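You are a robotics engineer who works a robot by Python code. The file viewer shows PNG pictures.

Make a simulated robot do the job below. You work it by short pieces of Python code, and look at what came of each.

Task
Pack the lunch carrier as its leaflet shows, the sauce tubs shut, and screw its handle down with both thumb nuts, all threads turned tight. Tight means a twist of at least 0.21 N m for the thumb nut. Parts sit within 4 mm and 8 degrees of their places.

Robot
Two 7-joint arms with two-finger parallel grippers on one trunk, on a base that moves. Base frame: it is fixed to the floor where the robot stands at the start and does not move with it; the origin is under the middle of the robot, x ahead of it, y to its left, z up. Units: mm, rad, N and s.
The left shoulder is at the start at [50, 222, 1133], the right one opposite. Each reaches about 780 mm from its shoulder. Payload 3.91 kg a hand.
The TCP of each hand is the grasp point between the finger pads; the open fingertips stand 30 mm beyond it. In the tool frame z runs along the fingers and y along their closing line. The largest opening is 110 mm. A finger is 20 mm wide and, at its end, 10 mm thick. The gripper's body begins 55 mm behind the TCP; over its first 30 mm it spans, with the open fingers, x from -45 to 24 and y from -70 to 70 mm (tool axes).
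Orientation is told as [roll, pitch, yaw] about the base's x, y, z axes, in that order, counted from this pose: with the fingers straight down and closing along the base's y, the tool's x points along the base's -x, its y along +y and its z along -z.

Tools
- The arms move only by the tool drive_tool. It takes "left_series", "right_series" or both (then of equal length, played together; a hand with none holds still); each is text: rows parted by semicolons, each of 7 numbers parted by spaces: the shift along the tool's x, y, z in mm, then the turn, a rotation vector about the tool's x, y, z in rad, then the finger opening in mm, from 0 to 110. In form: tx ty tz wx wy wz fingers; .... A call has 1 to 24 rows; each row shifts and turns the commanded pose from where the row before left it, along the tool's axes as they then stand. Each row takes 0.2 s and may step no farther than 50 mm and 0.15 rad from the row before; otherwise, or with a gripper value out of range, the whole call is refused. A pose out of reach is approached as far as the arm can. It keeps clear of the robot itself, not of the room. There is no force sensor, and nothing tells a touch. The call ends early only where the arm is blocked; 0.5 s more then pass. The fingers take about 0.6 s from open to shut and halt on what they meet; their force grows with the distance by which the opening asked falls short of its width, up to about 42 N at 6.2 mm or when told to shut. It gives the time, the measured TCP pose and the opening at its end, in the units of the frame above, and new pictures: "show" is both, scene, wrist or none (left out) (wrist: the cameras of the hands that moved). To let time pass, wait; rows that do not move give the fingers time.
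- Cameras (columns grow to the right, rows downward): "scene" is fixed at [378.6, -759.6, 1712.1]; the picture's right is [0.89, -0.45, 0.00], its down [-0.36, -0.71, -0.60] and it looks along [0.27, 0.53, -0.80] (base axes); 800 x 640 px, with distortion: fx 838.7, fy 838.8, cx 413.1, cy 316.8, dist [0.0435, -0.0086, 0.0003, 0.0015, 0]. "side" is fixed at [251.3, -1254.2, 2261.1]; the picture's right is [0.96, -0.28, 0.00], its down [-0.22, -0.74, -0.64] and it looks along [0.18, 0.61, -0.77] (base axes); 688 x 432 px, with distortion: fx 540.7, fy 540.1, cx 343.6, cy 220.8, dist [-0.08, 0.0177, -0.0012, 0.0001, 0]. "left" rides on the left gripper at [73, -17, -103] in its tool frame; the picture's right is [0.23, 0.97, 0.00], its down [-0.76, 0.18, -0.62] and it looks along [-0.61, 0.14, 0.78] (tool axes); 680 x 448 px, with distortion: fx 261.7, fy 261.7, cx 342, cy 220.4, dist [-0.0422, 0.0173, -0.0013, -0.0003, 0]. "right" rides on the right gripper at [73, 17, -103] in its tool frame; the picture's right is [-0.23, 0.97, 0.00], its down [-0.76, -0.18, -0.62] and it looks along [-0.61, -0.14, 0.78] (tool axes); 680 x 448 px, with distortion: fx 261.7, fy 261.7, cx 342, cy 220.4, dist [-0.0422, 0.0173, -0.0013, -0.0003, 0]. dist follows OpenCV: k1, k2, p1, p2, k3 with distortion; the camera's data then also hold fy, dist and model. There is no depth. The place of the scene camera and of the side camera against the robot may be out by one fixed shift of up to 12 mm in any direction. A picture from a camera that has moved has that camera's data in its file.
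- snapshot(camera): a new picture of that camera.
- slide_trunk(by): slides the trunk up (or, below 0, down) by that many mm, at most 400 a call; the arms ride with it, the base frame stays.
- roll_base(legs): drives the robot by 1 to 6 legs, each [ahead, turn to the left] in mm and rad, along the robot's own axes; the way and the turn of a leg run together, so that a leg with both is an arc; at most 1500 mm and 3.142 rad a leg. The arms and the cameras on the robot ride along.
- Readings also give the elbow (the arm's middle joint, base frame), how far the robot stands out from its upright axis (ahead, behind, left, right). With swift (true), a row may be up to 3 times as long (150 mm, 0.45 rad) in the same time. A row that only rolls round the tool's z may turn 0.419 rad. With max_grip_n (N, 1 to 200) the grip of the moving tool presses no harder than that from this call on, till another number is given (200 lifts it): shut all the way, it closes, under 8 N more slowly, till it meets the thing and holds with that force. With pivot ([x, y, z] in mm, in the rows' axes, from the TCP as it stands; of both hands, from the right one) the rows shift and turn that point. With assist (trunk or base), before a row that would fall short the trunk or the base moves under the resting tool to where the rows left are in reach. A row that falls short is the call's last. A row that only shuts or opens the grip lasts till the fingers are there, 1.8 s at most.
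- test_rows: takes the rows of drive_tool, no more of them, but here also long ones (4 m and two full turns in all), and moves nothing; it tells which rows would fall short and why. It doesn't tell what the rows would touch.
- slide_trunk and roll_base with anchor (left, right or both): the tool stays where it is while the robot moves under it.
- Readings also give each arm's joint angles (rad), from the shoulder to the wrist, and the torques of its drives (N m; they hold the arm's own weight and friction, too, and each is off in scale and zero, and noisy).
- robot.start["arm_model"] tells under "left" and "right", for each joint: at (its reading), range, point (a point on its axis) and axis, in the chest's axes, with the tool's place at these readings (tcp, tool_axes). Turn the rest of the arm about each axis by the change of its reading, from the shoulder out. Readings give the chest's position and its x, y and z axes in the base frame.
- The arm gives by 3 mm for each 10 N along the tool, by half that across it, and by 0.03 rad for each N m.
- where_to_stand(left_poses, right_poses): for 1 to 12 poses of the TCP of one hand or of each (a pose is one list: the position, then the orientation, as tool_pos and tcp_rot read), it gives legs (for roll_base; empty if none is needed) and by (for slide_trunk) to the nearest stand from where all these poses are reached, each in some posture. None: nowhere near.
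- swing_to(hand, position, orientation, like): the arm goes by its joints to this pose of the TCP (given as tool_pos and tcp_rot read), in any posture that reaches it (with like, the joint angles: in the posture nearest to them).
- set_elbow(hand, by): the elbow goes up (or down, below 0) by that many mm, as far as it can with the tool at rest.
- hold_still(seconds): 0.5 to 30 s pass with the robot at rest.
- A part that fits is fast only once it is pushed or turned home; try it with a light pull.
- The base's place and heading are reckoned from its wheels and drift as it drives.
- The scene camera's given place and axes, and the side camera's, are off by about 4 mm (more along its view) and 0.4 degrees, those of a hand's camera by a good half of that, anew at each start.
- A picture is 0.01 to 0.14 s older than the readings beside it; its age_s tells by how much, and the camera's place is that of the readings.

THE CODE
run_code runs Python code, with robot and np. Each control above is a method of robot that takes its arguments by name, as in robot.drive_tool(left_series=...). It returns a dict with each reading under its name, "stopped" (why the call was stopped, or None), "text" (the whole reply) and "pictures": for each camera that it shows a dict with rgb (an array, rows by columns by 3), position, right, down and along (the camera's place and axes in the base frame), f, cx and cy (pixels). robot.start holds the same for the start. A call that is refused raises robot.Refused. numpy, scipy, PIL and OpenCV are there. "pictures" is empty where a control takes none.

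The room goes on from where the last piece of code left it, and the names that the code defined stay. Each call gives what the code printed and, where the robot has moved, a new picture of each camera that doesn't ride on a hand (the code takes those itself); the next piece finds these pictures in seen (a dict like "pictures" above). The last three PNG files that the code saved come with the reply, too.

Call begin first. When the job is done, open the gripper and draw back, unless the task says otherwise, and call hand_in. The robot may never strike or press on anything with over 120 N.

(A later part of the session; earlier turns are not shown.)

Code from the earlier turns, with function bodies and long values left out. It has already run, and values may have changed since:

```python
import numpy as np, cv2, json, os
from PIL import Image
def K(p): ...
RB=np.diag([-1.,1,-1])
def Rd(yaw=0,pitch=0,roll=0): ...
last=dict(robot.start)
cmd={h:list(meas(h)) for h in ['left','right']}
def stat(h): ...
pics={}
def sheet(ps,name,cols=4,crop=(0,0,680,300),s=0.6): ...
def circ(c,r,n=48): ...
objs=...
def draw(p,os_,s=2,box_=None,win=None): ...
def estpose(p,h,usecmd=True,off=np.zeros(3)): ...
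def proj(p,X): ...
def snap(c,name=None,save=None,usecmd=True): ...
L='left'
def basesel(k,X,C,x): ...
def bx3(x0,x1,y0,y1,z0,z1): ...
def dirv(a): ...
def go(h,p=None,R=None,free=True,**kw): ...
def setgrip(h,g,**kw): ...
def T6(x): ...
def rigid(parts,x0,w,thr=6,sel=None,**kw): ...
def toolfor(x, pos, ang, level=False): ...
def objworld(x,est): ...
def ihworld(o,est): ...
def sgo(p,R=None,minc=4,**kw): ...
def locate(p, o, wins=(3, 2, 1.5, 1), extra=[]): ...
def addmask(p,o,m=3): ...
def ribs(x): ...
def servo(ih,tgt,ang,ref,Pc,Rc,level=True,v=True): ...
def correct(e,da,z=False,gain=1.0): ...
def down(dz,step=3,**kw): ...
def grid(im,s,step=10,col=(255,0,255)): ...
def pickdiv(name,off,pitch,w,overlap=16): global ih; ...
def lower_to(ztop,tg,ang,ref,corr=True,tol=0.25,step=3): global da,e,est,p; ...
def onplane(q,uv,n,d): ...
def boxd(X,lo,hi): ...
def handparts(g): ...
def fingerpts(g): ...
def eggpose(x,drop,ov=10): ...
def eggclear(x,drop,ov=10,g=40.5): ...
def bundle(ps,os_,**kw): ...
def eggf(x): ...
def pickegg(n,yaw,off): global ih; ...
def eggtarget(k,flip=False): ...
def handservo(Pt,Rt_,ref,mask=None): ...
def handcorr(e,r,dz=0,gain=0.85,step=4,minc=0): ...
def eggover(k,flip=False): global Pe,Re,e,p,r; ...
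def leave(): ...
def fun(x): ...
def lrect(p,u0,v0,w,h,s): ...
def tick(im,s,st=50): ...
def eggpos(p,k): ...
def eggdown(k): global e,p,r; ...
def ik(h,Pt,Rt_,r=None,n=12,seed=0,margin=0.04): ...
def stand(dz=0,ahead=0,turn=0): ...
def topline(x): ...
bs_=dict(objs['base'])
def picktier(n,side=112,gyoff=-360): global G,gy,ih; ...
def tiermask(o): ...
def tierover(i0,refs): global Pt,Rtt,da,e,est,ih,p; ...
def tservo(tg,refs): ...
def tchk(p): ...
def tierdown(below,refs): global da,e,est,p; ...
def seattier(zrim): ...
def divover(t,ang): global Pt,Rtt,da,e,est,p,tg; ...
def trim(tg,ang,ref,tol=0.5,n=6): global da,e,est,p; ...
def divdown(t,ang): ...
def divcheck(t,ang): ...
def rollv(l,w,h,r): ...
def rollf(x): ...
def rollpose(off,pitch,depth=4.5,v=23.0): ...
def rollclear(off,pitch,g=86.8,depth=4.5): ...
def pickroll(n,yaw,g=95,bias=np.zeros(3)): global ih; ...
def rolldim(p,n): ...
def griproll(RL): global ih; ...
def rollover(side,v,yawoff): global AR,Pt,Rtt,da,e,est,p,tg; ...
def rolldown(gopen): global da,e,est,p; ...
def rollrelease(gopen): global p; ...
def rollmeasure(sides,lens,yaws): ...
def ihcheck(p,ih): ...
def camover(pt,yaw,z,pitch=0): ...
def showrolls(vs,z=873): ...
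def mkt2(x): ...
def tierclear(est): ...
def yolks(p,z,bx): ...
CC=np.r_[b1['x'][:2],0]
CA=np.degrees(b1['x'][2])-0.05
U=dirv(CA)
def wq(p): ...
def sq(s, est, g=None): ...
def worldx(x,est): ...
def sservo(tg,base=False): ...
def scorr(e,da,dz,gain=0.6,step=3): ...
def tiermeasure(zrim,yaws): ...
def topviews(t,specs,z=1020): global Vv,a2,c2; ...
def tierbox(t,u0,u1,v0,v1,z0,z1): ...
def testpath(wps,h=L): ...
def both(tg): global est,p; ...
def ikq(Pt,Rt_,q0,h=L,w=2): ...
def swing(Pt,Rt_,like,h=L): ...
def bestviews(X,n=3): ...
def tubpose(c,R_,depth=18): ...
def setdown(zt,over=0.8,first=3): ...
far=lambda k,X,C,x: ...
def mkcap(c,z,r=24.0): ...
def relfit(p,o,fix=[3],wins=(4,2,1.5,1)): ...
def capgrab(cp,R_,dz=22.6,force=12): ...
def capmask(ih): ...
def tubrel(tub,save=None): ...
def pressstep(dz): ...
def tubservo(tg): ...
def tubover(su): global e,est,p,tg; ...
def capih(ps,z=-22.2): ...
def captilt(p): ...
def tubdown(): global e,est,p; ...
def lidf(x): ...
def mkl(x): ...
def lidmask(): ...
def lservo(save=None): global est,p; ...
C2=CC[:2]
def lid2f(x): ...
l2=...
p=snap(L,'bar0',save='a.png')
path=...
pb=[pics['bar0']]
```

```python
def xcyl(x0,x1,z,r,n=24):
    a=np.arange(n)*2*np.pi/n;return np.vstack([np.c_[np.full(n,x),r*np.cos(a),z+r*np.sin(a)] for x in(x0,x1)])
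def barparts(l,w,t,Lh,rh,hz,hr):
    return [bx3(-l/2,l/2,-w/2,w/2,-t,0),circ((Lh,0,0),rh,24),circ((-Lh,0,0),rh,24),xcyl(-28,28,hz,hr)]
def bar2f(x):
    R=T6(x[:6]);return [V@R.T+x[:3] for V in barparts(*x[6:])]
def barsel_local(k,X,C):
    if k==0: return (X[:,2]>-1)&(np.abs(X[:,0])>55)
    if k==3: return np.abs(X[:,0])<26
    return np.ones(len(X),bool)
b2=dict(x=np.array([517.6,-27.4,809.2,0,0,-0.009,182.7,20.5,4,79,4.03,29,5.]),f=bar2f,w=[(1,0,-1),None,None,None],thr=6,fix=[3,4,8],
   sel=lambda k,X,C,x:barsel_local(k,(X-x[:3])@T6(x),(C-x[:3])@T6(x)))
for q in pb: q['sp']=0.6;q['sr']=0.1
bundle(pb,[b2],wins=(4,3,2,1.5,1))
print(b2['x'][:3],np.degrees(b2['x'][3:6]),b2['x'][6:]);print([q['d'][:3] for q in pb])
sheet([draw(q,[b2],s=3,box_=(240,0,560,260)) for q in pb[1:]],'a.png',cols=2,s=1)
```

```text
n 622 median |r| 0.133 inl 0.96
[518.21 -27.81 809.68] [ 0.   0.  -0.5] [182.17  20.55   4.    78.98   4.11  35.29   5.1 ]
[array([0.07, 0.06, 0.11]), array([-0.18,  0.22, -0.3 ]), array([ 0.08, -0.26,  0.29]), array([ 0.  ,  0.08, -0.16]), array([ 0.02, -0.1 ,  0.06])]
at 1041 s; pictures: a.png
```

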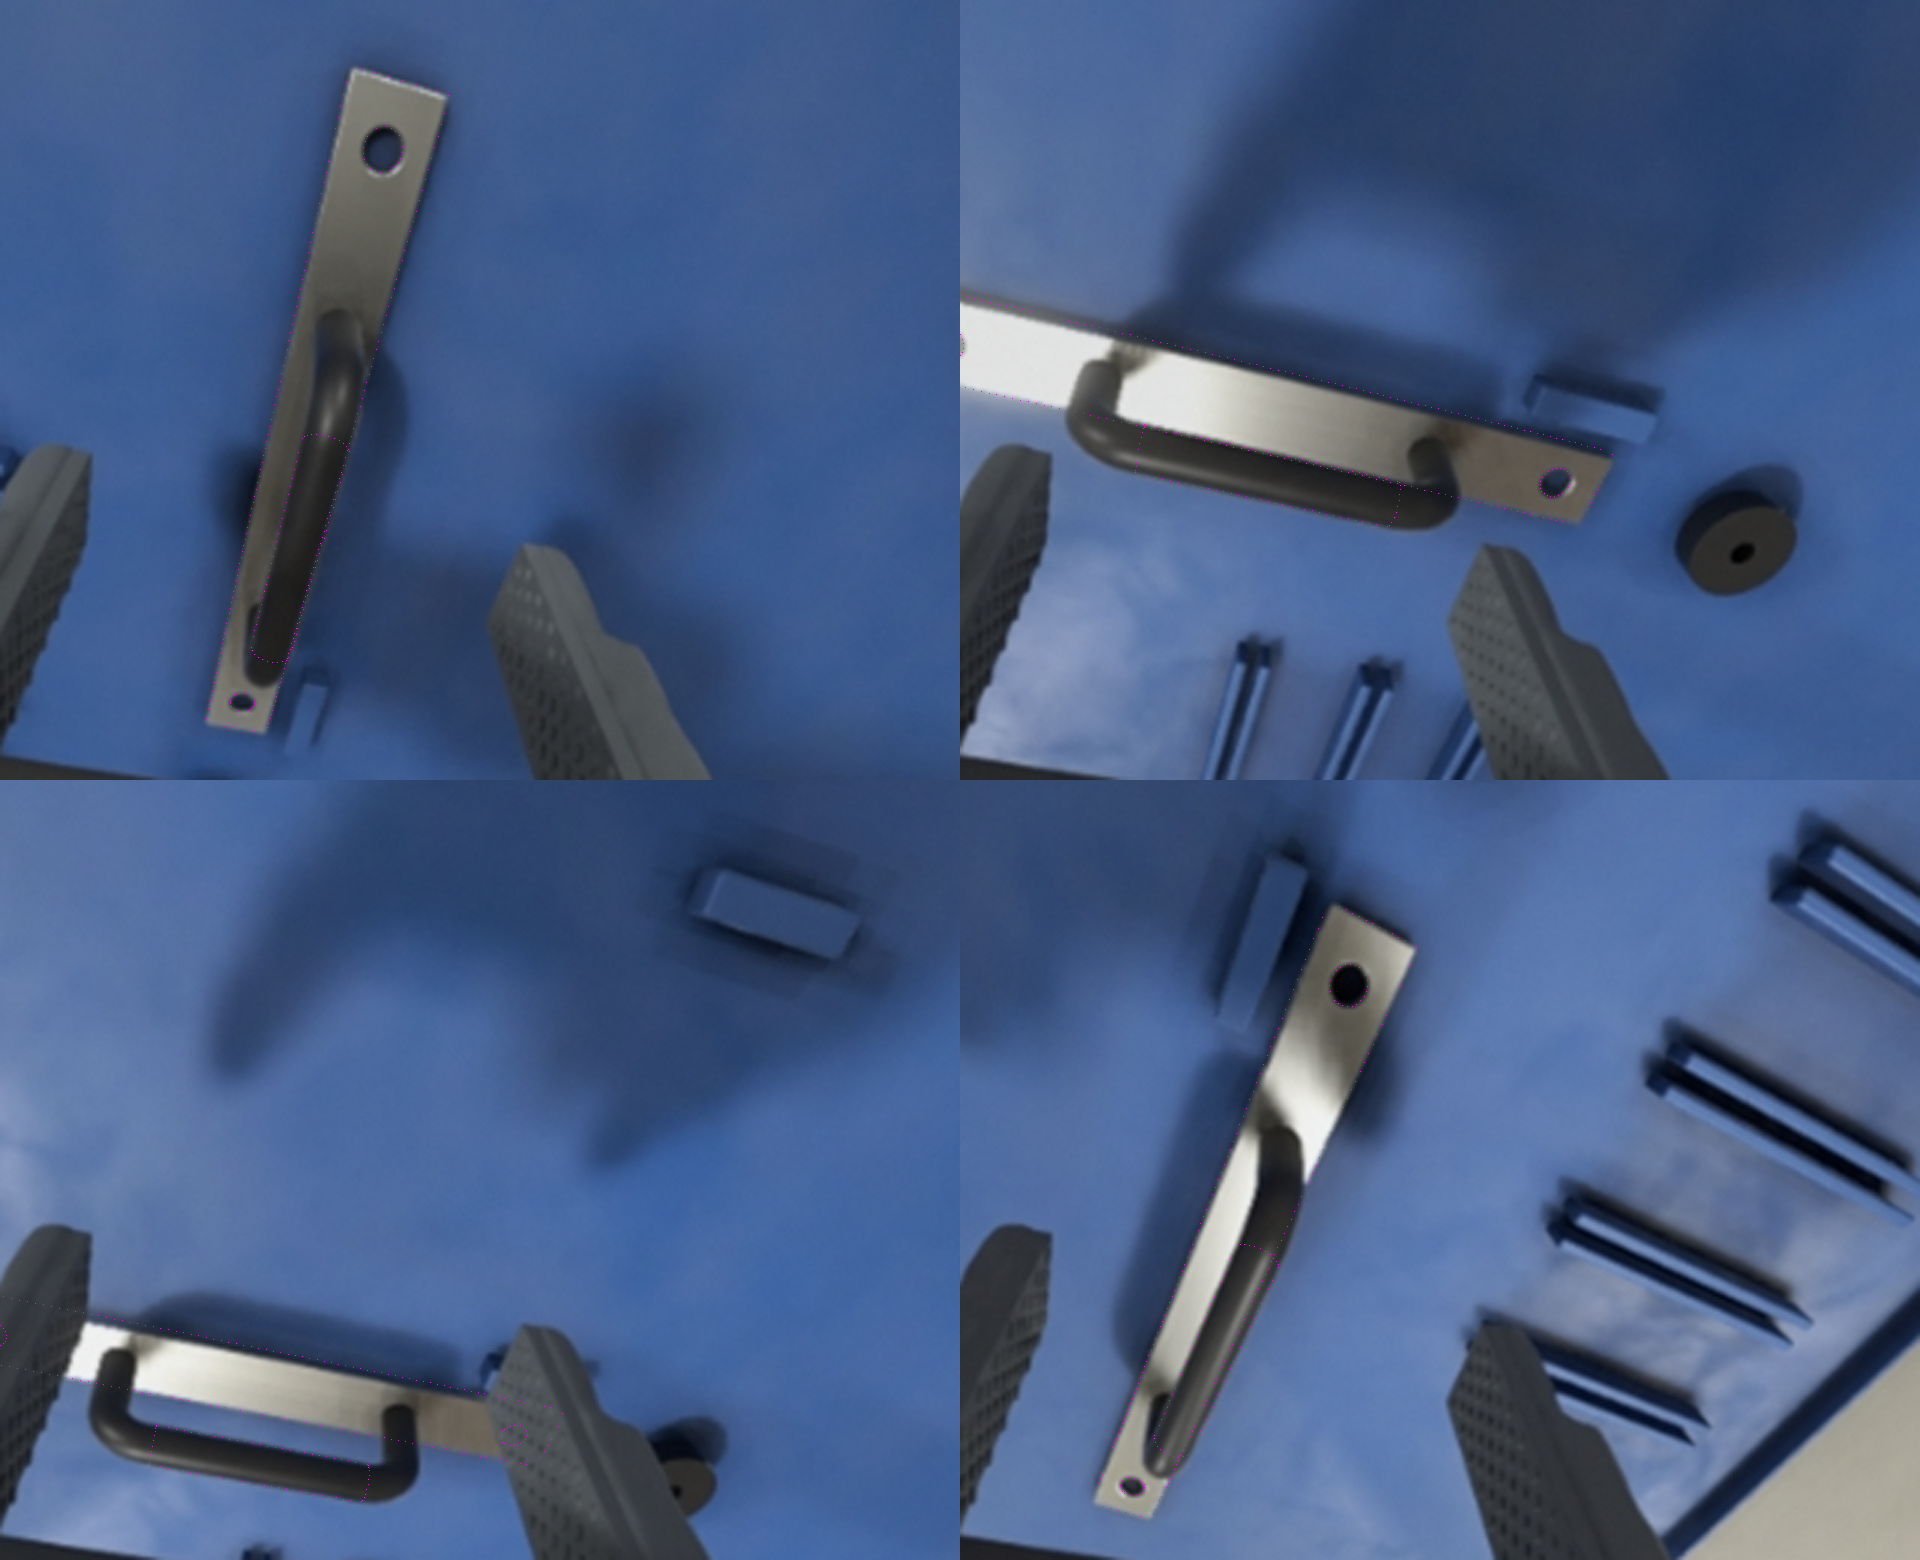

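```python
print(objs['base']['x'],np.degrees(objs['base']['x'][2]))
BARP=barparts(*b2['x'][6:]);bx_=b2['x'][:6].copy()
def mkb(x): return rigid(BARP,x,[(1,0,-1),None,None,None],6,barsel_local)
bar=mkb(bx_);ab=np.degrees(bx_[5])
Pg=bx_[:3]+[0,0,35.3+15]-9*dirv(ab);Rg=Rd(ab)
path=[(Pg+[0,0,50],Rd(-90)),(Pg+[0,0,50],Rg)]
print(testpath(path+[(Pg,Rg)]))
for P_,R_ in path: sgo(P_,R_,quiet=True,g=40)
sgo(Pg+[0,0,25],Rg,quiet=True,step=15)
p,e,r=handservo(Pg+[0,0,25],Rg,bar);handcorr(e,r,dz=-15-e[2],gain=0.7,step=8)
p,e,r=handservo(Pg+[0,0,10],Rg,bar);handcorr(e,r,dz=-10-e[2],gain=0.6,step=5)
p,e,r=handservo(Pg,Rg,bar);stat(L)
Image.fromarray(draw(p,[bar],s=4,box_=(220,0,540,300))).save('a.png')
```

```text
[ 565.22 -392.01   -0.91  805.76   74.08   79.    979.12    2.83   91.93   28.04] -51.93100417862052
every row is in reach
  hand err [-0.18 -0.29 -1.31] [ 0.09 -0.02 -0.  ]
  hand err [0.25 0.45 0.77] [ 0.07 -0.03  0.05]
  hand err [ 0.07 -0.46  0.21] [ 0.   -0.03 -0.05]
left t=1050 pos [507.3 -27.5 859.7] rpy [ 0.   -0.06 -0.46] gap 40.3 err [-1.87  0.3  -0.76] rerr [ 0.   -0.05  0.04] q [ 1.42  2.13 -2.28  2.33  0.97 -0.93  1.51]
at 1050 s; pictures: scene, side, a.png
```

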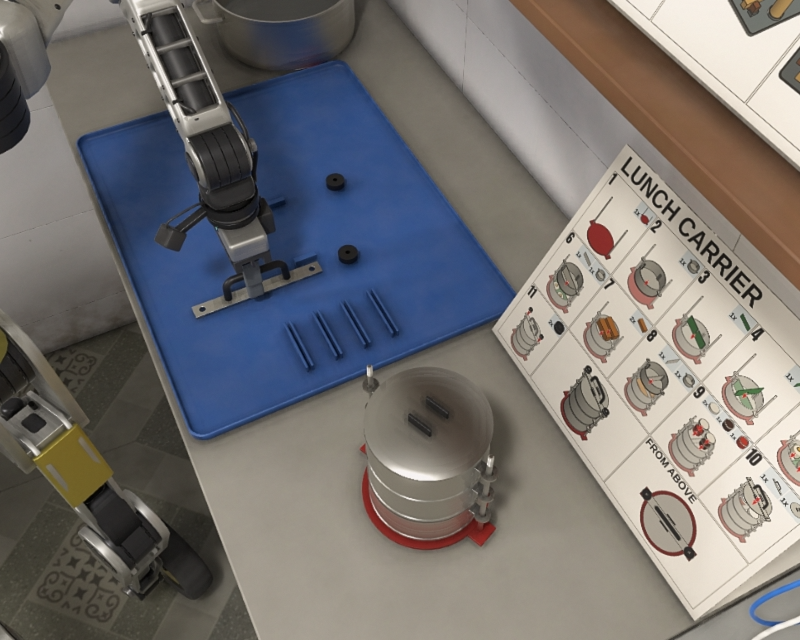

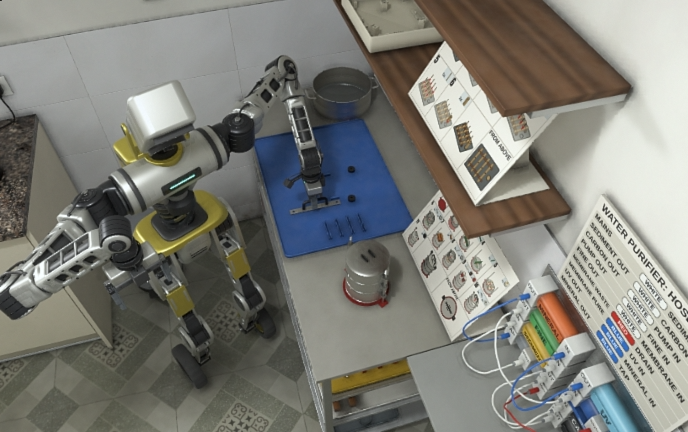

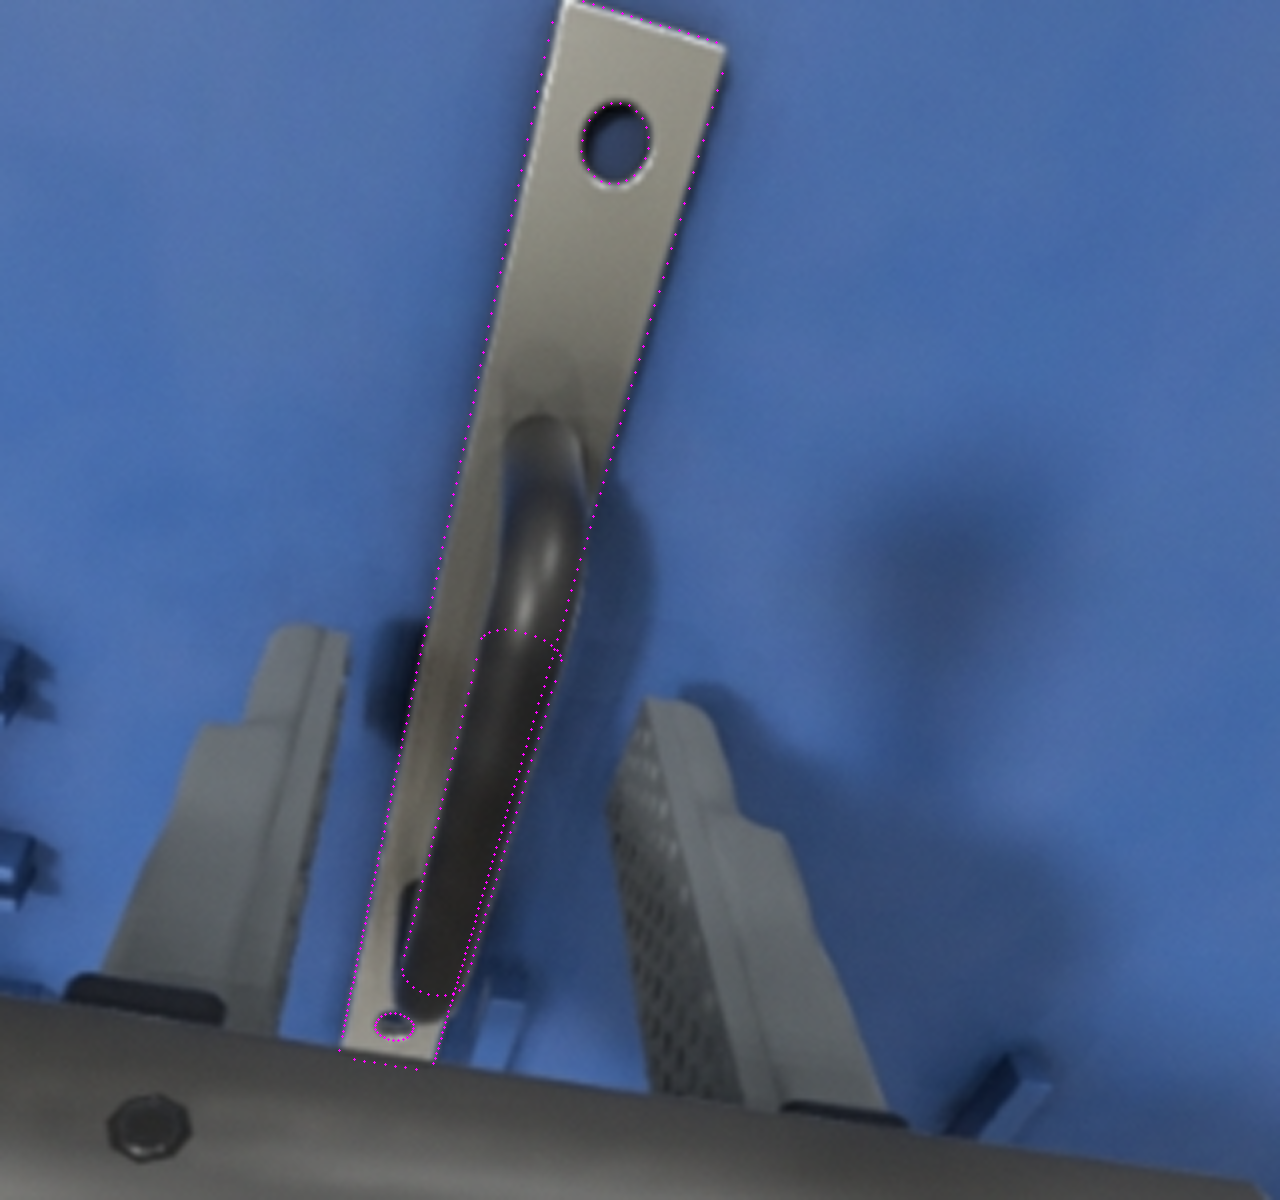

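```python
est0=locate(p,bar);F=est0[1]@RB
x0=np.r_[F.T@(bx_[:3]-est0[0]),0,0,0]
Rr=F.T@T6(bx_);x0[5]=np.arctan2(Rr[1,0],Rr[0,0]);print('pre',x0)
setgrip(L,18);setgrip(L,0,max_grip_n=35)
p=snap(L);o=relfit(wq(p),mkb(x0),fix=[2]);print('closed',o['x'][:3],np.degrees(o['x'][3:]))
down(-10,step=4);down(-40,step=15)
p=snap(L,'barin');o=relfit(wq(p),mkb(o['x']),fix=[2]);print('lifted',o['x'][:3],np.degrees(o['x'][3:]),last['left_finger_gap'])
ih=o;s=snap('scene')
Image.fromarray(draw(wq(p),[ih],s=4,box_=(220,0,540,300))).save('a.png')
```

```text
pre [  8.89   0.47 -50.52   0.     0.     0.  ]
gap 18.2 
gap 9.7 
closed [  8.97  -0.24 -50.52] [ 8.67 -0.01 -0.06]
lifted [  9.02  -0.24 -50.52] [17.   -0.08  0.1 ] 9.6
at 1054 s; pictures: scene, side, a.png
```

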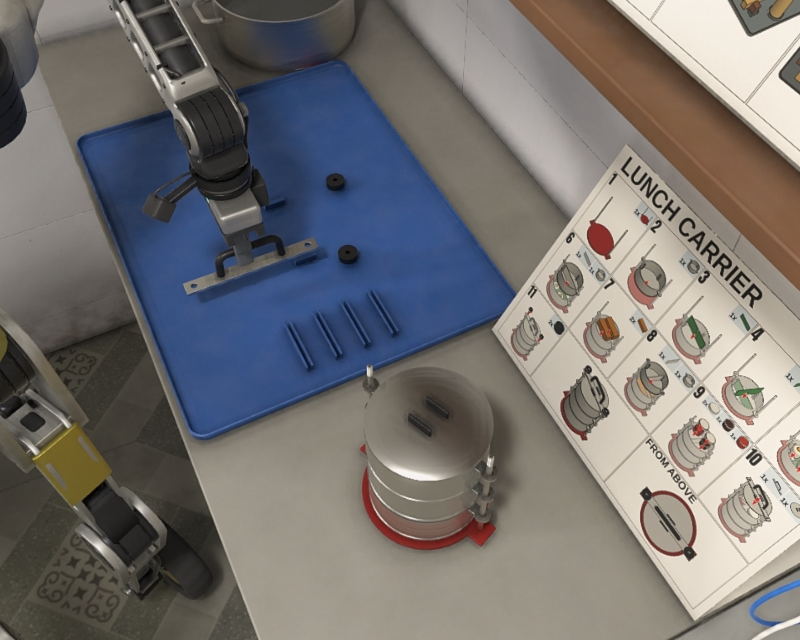

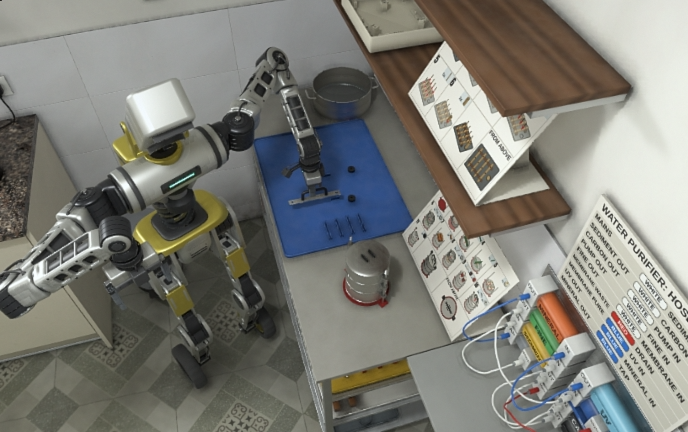

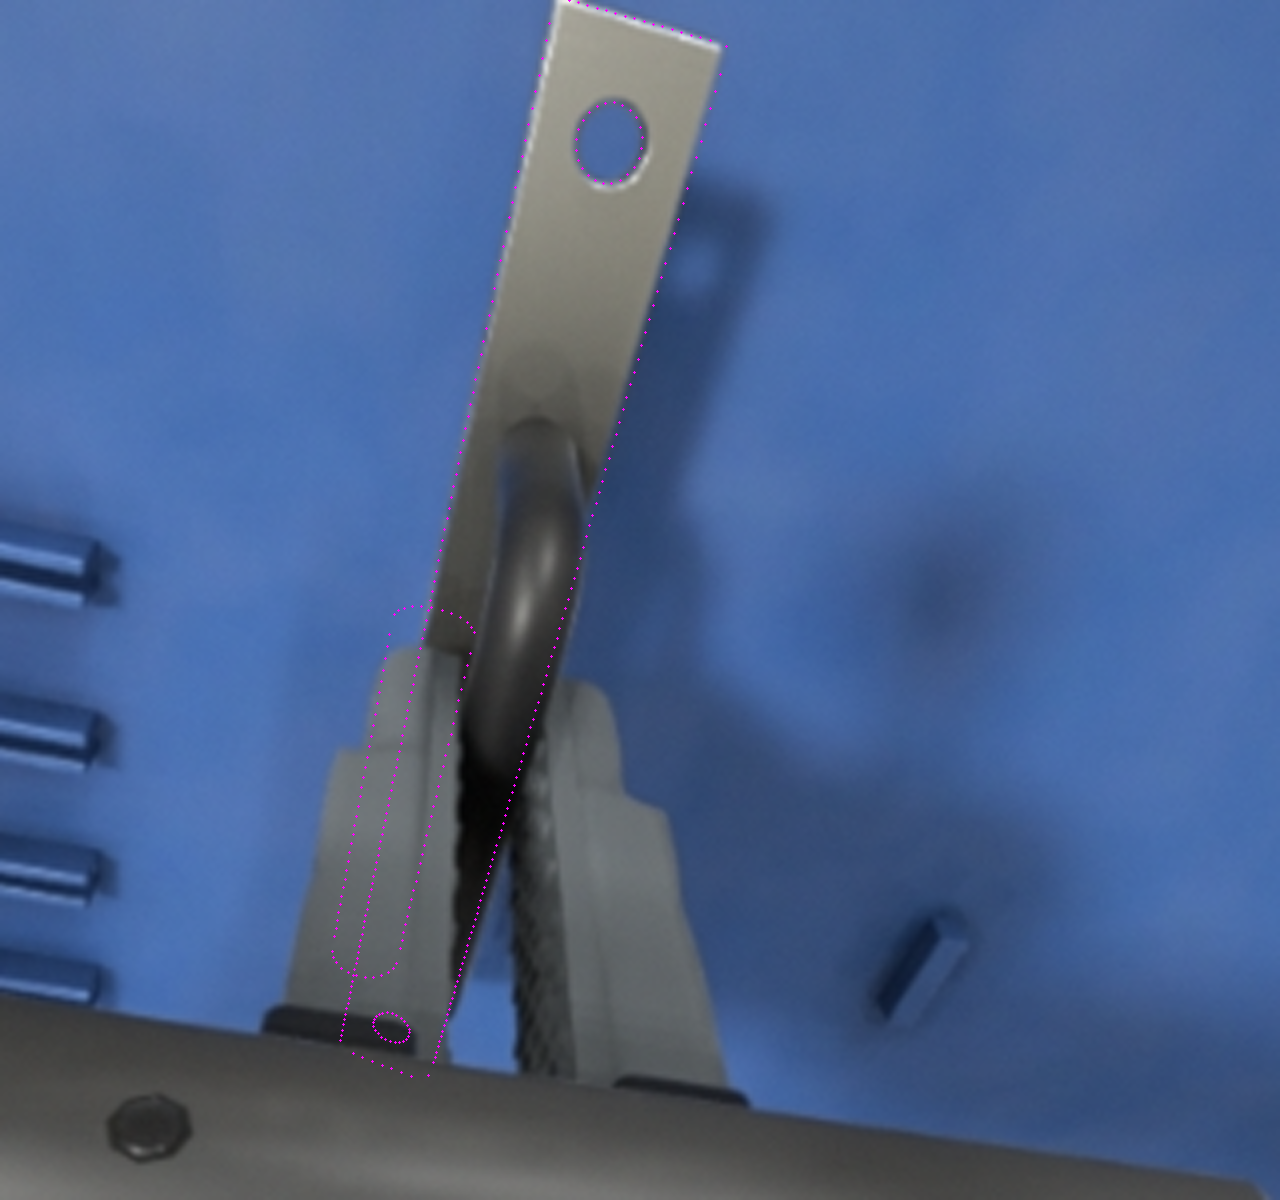

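```python
def bsel2(k,X,C):
    if k==0: return (X[:,2]>-1)&(np.abs(X[:,0])>45)
    if k==3: return np.zeros(len(X),bool)
    return np.ones(len(X),bool)
def mkb(x): return rigid(BARP,x,[(1,0,-1),None,None,None],6,bsel2)
xx=x0.copy();xx[1]=0
ih=relfit(wq(p),mkb(xx),fix=[2,3],wins=(2.5,1.5,1));print(ih['x'][:3],np.degrees(ih['x'][3:]))
ihb0=ih['x'].copy()
Pt,Rt=toolfor(ih['x'],np.r_[C2,1015],CA)
path=[(np.array([530,-40,1030.]),Rd(0)),(np.array([570,-200,1070.]),Rd(-30)),(Pt,Rt)]
print(Pt,testpath(path))
for P_,R_ in path: go(L,P_,R_,quiet=True,free=False,step=30,rstep=0.1)
stat(L)
p=snap(L);s=snap('scene');est=estpose(p,L,False)
Image.fromarray(draw(p,[bs_,ihworld(ih,est)],s=4,box_=(190,0,510,300))).save('a.png')
Image.fromarray(draw(s,[bs_,ihworld(ih,est)],s=6,box_=(330,310,530,530))).save('b.png')
```

```text
[  9.    -0.29 -50.52] [0.   0.45 0.1 ]
[ 581.95 -382.32 1065.52] every row is in reach
left t=1059 pos [ 580.8 -382.4 1065.1] rpy [  0.11   0.11 -68.41] gap 9.6 err [-1.15 -0.08 -0.42] rerr [ 0.15 -0.06 -0.3 ] q [ 1.4   1.02 -1.26  1.59  1.48 -1.74  0.5 ]
at 1059 s; pictures: scene, side, a.png, b.png
```

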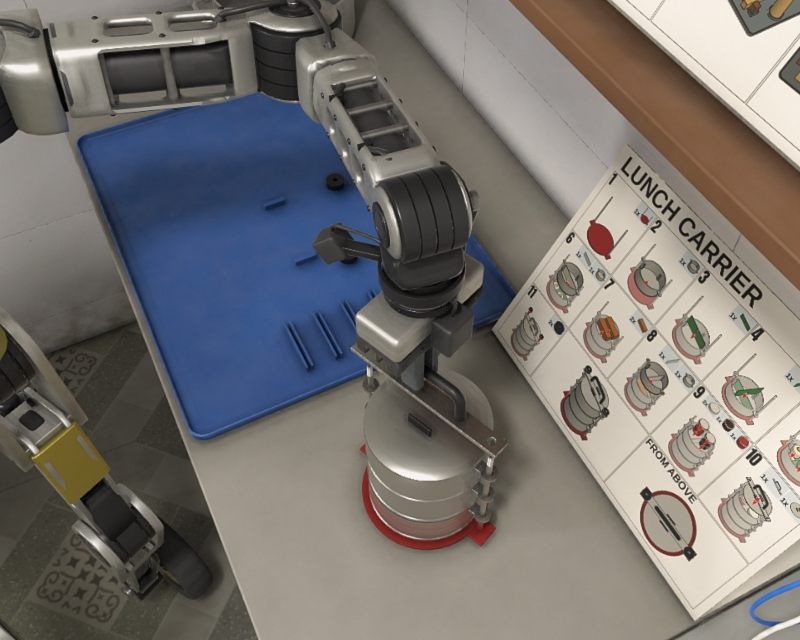

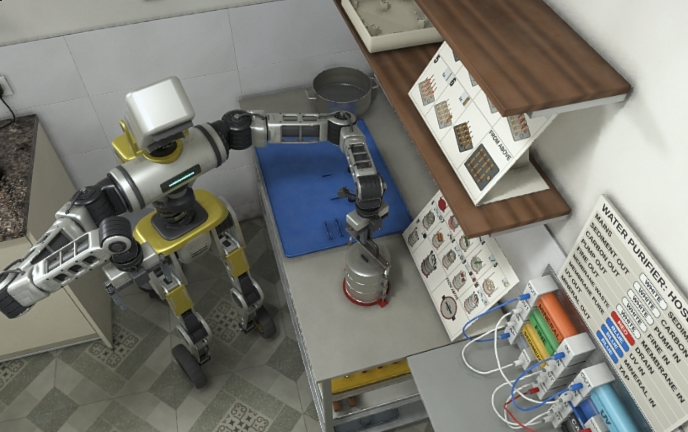

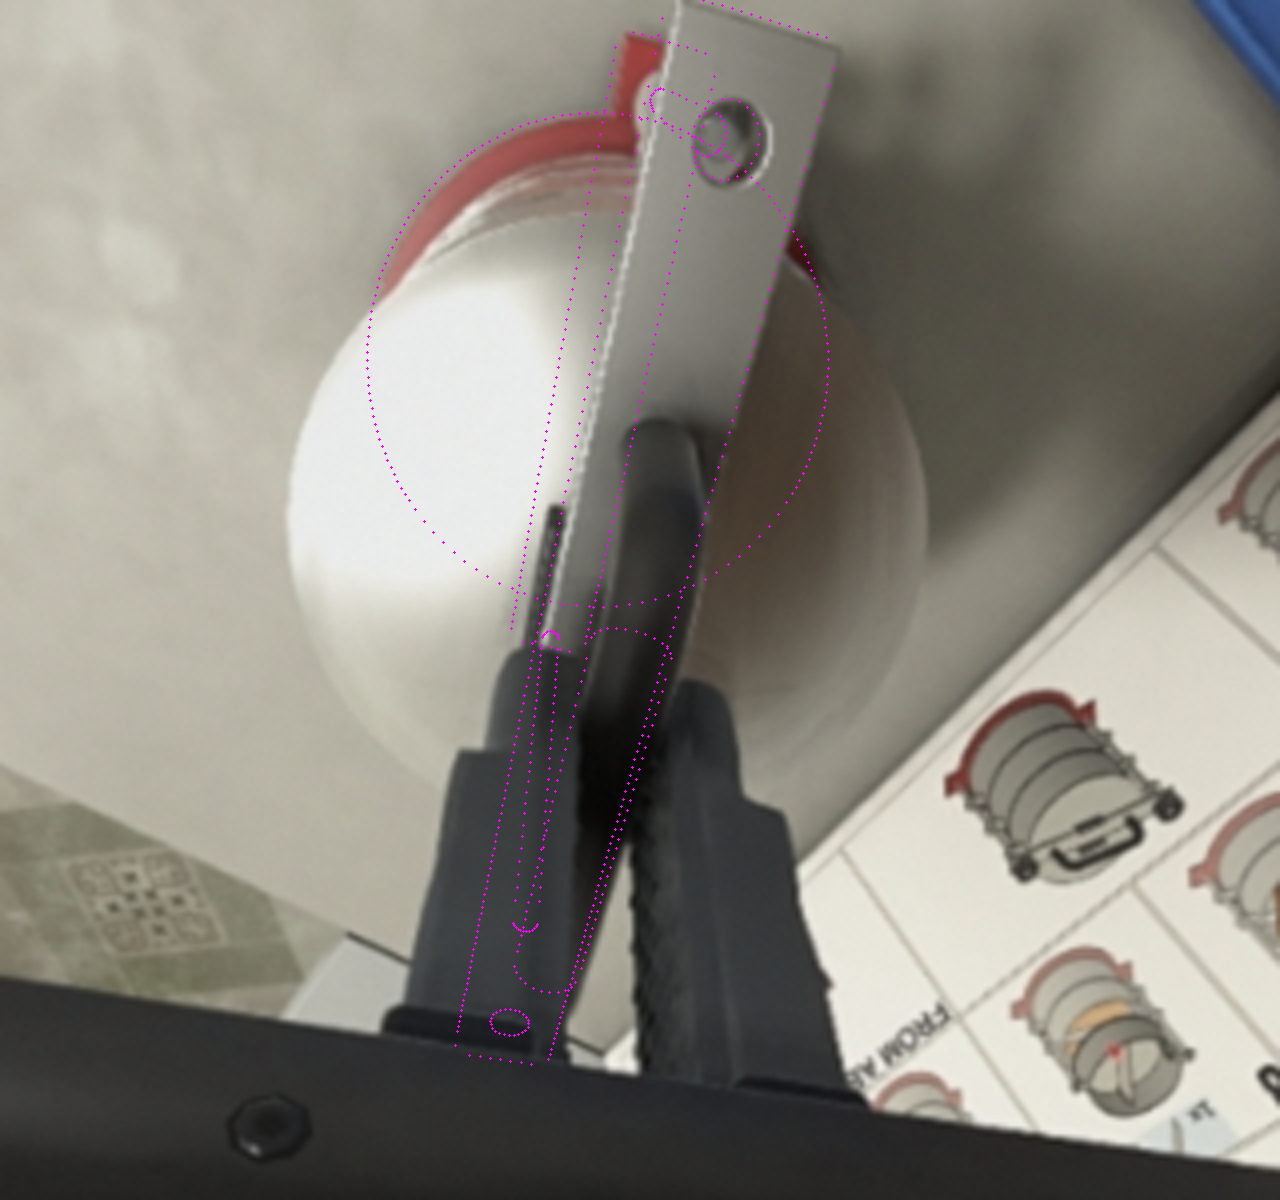

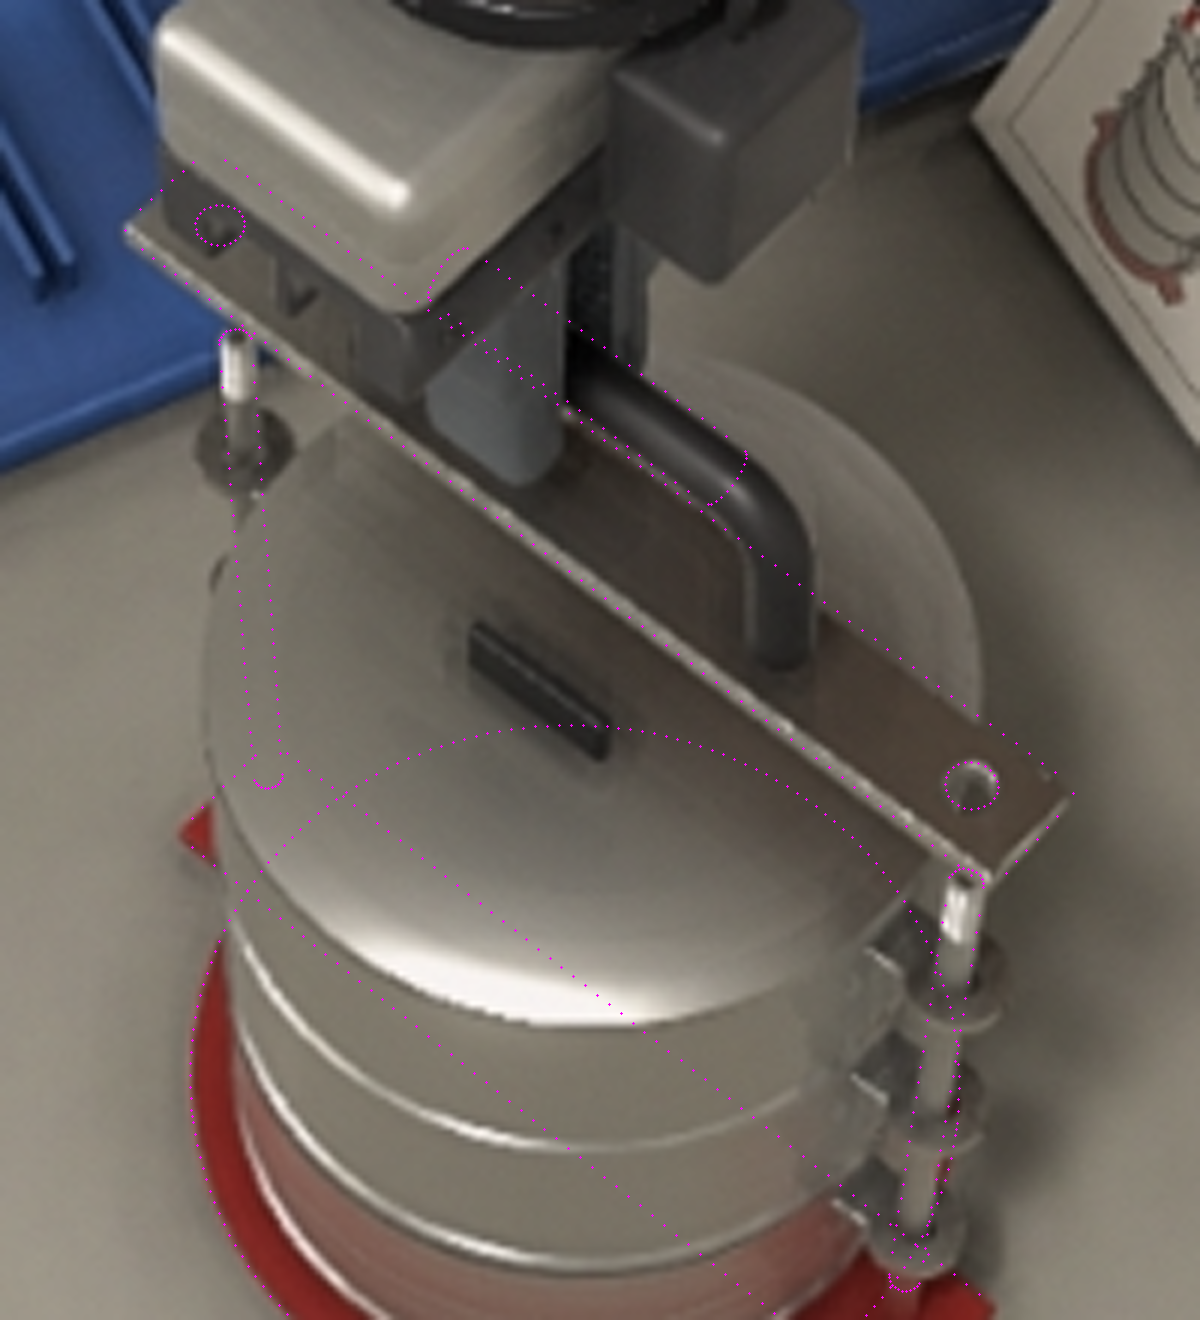

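```python
l2['fix']=[];l2['w']=None
def barmask(): 
    parts=[BARP[0],bx3(-43,43,-5.5,5.5,0,41)]
    return rigid(parts,ih['x'],None)
def bservo(tgz,save=True):
    global p,est,s
    p=snap(L);addmask(p,barmask())
    bb=dict(bs_);bb['sel']=lambda k,X,C,x:(k<2)&basesel(k,X,C,x)&((X[:,:2]-x[:2])@(C[:2]-x[:2])>3000)
    est=locate(p,l2,extra=[bb]);c,Rw=objworld(ih['x'],est);e=c-np.r_[C2,tgz];da=(np.degrees(np.arctan2(Rw[1,0],Rw[0,0]))-CA+90)%180-90
    s=snap('scene');x0=worldx(ih['x'],est);o=mkb(x0);o['w']=None;o['fix']=[2,3,4];s2=dict(s);s2['mask']=sq(s,est)['mask']
    bundle([s2],[o],wins=(2,1.5,1),poses=False,verbose=False)
    V_=dirv(CA+90)
    print('err u,v,z',np.round([e@U,e@V_,e[2]],2),'da %.2f'%da,'tilt',np.degrees(Rw[:2,2]),'hand-cmd',est[0]-cmd[L][0],'| scene u,v',(o['x'][:2]-C2)@U[:2],(o['x'][:2]-C2)@V_[:2],'da',np.degrees(o['x'][5])-CA)
    if save:
        ims=[]
        for q,sg,r in ((p,-1,28),(s,1,18),(s,-1,18)):
            u=np.clip(proj(q,CC+sg*79*U+[0,0,979])[0].astype(int),r,None)
            bx=(u[0]-r,u[1]-r,u[0]+r,u[1]+r)
            ims.append(cv2.resize(np.ascontiguousarray(q['rgb'][bx[1]:bx[3],bx[0]:bx[2]]),(504,504),interpolation=cv2.INTER_CUBIC))
            ims.append(draw(q,[bs_,ihworld(ih,est)],s=int(504/(2*r)),box_=bx))
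        sheet(ims[0::2]+ims[1::2],'a.png',cols=3,s=1)
    return e,da
e,da=bservo(1015,False);scorr(e,da,-e[2]-20,gain=0.7,step=8)
e,da=bservo(995,False);scorr(e,da,-e[2]-8,gain=0.5,step=4)
e,da=bservo(987)
```

```text
err u,v,z [-0.57 -2.38 -0.52] da -0.24 tilt [ 0.21 -0.63] hand-cmd [-2.34 -0.54 -0.49] | scene u,v -0.8653504426637886 -4.765076347727255 da 1.7522108818297681
err u,v,z [-0.36  0.17  0.37] da -0.06 tilt [ 0.26 -0.54] hand-cmd [-1.56  0.05 -0.13] | scene u,v -0.17077572161480192 -2.4011355285428664 da 1.8850211298910011
err u,v,z [-0.47  0.41 -0.35] da -0.08 tilt [ 0.23 -0.61] hand-cmd [-1.39  0.38 -0.47] | scene u,v 0.3438670647880647 11.577229398438401 da -8.100986572103238
at 1061 s; pictures: scene, side, a.png
```

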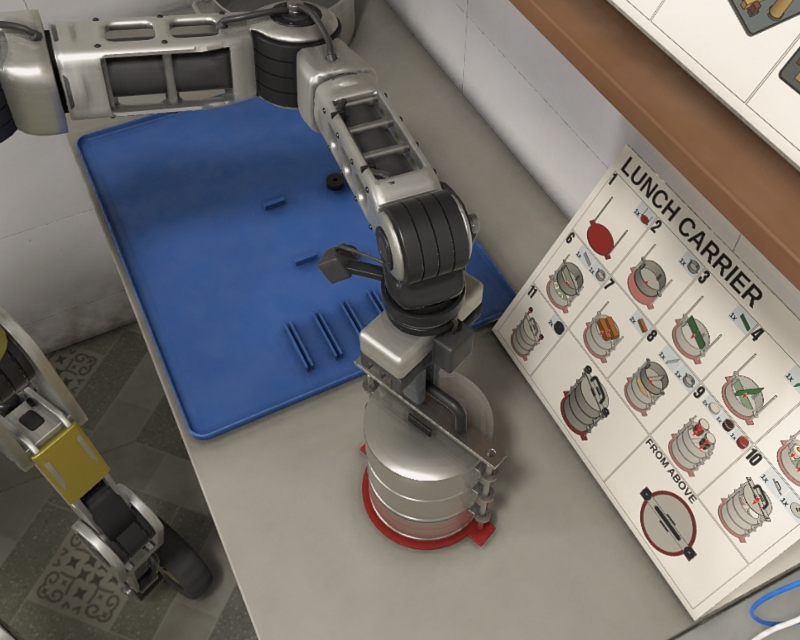

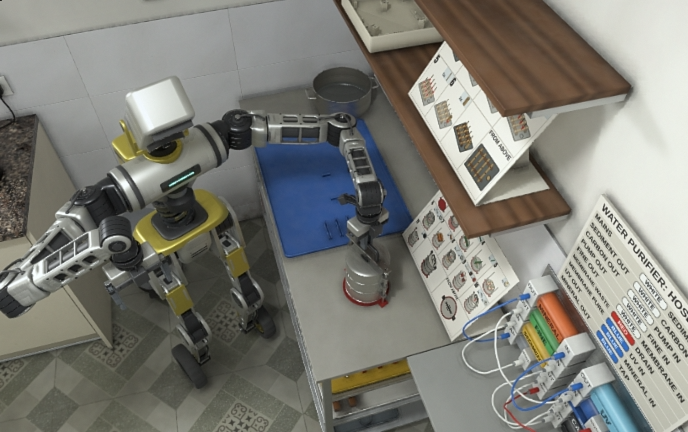

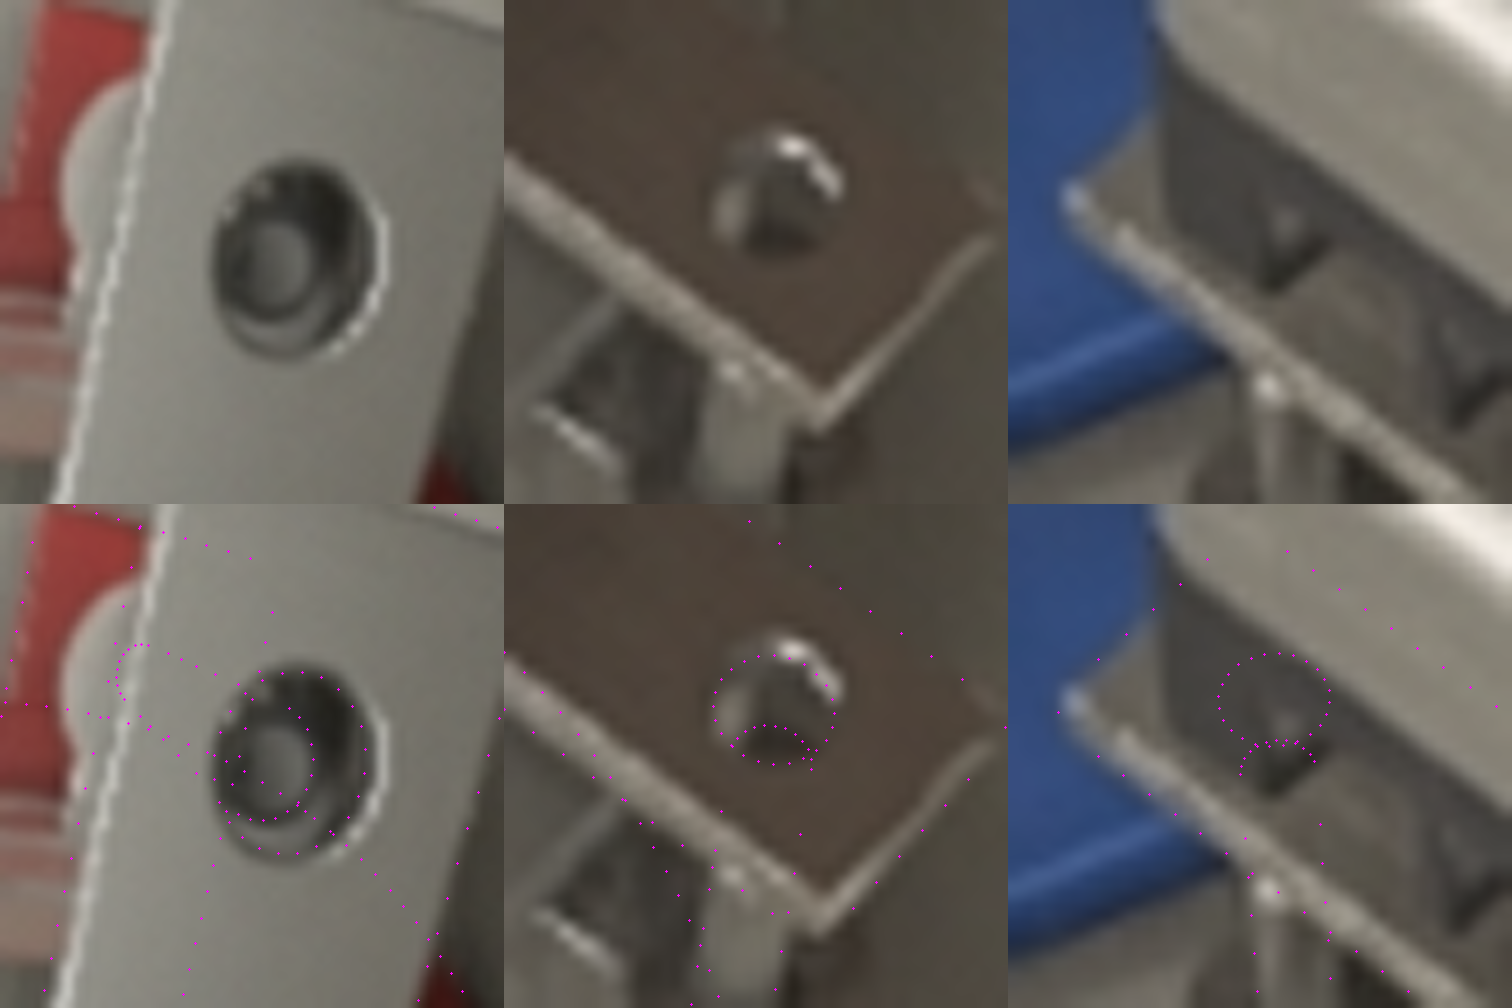

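```python
def ihcheck():
    o=relfit(wq(p),dict(mkb(ih['x']),w=None),fix=[2,3],wins=(2,1.5,1));return np.r_[o['x'][:2]-ih['x'][:2],np.degrees(o['x'][4:]-ih['x'][4:])]
scorr(np.r_[(e@U)*U[:2],0],0,-2,gain=0.6,step=1.5)
for z in (984.7,982.7,980.7,978.7):
    e,da=bservo(z,z<979);print('   ',ihcheck(),last['left_finger_gap'])
    if e[2]>1.2: break
    if z>979: down(2,step=1.5)
```

```text
err u,v,z [-0.29  0.27  0.73] da -0.07 tilt [ 0.2 -0.6] hand-cmd [-1.58  0.44  0.31] | scene u,v -0.3622119592464455 -1.950860390048564 da 1.4826845001330042
    [ 0.11  0.28 -0.22  0.31] 9.6
err u,v,z [-0.3   0.48  0.16] da -0.05 tilt [ 0.21 -0.6 ] hand-cmd [-1.38  0.52 -0.26] | scene u,v 0.42075189889473485 -3.0319346107538414 da 3.3364904463508367
    [-0.4   0.36 -4.11 -0.28] 9.6
err u,v,z [-0.25  0.51  0.8 ] da -0.05 tilt [ 0.22 -0.6 ] hand-cmd [-1.34  0.49  0.38] | scene u,v -0.20256118028791203 -0.3743784951797581 da 0.5896015715852201
    [ 0.08  0.31 -0.68  0.24] 9.6
err u,v,z [-0.05  0.73  0.64] da -0.08 tilt [ 0.28 -0.52] hand-cmd [-0.99  0.45  0.21] | scene u,v 0.09888204659423833 -0.640058501940067 da 0.8999603656006485
    [0.17 0.32 0.49 0.44] 9.6
at 1063 s; pictures: scene, side, a.png
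```

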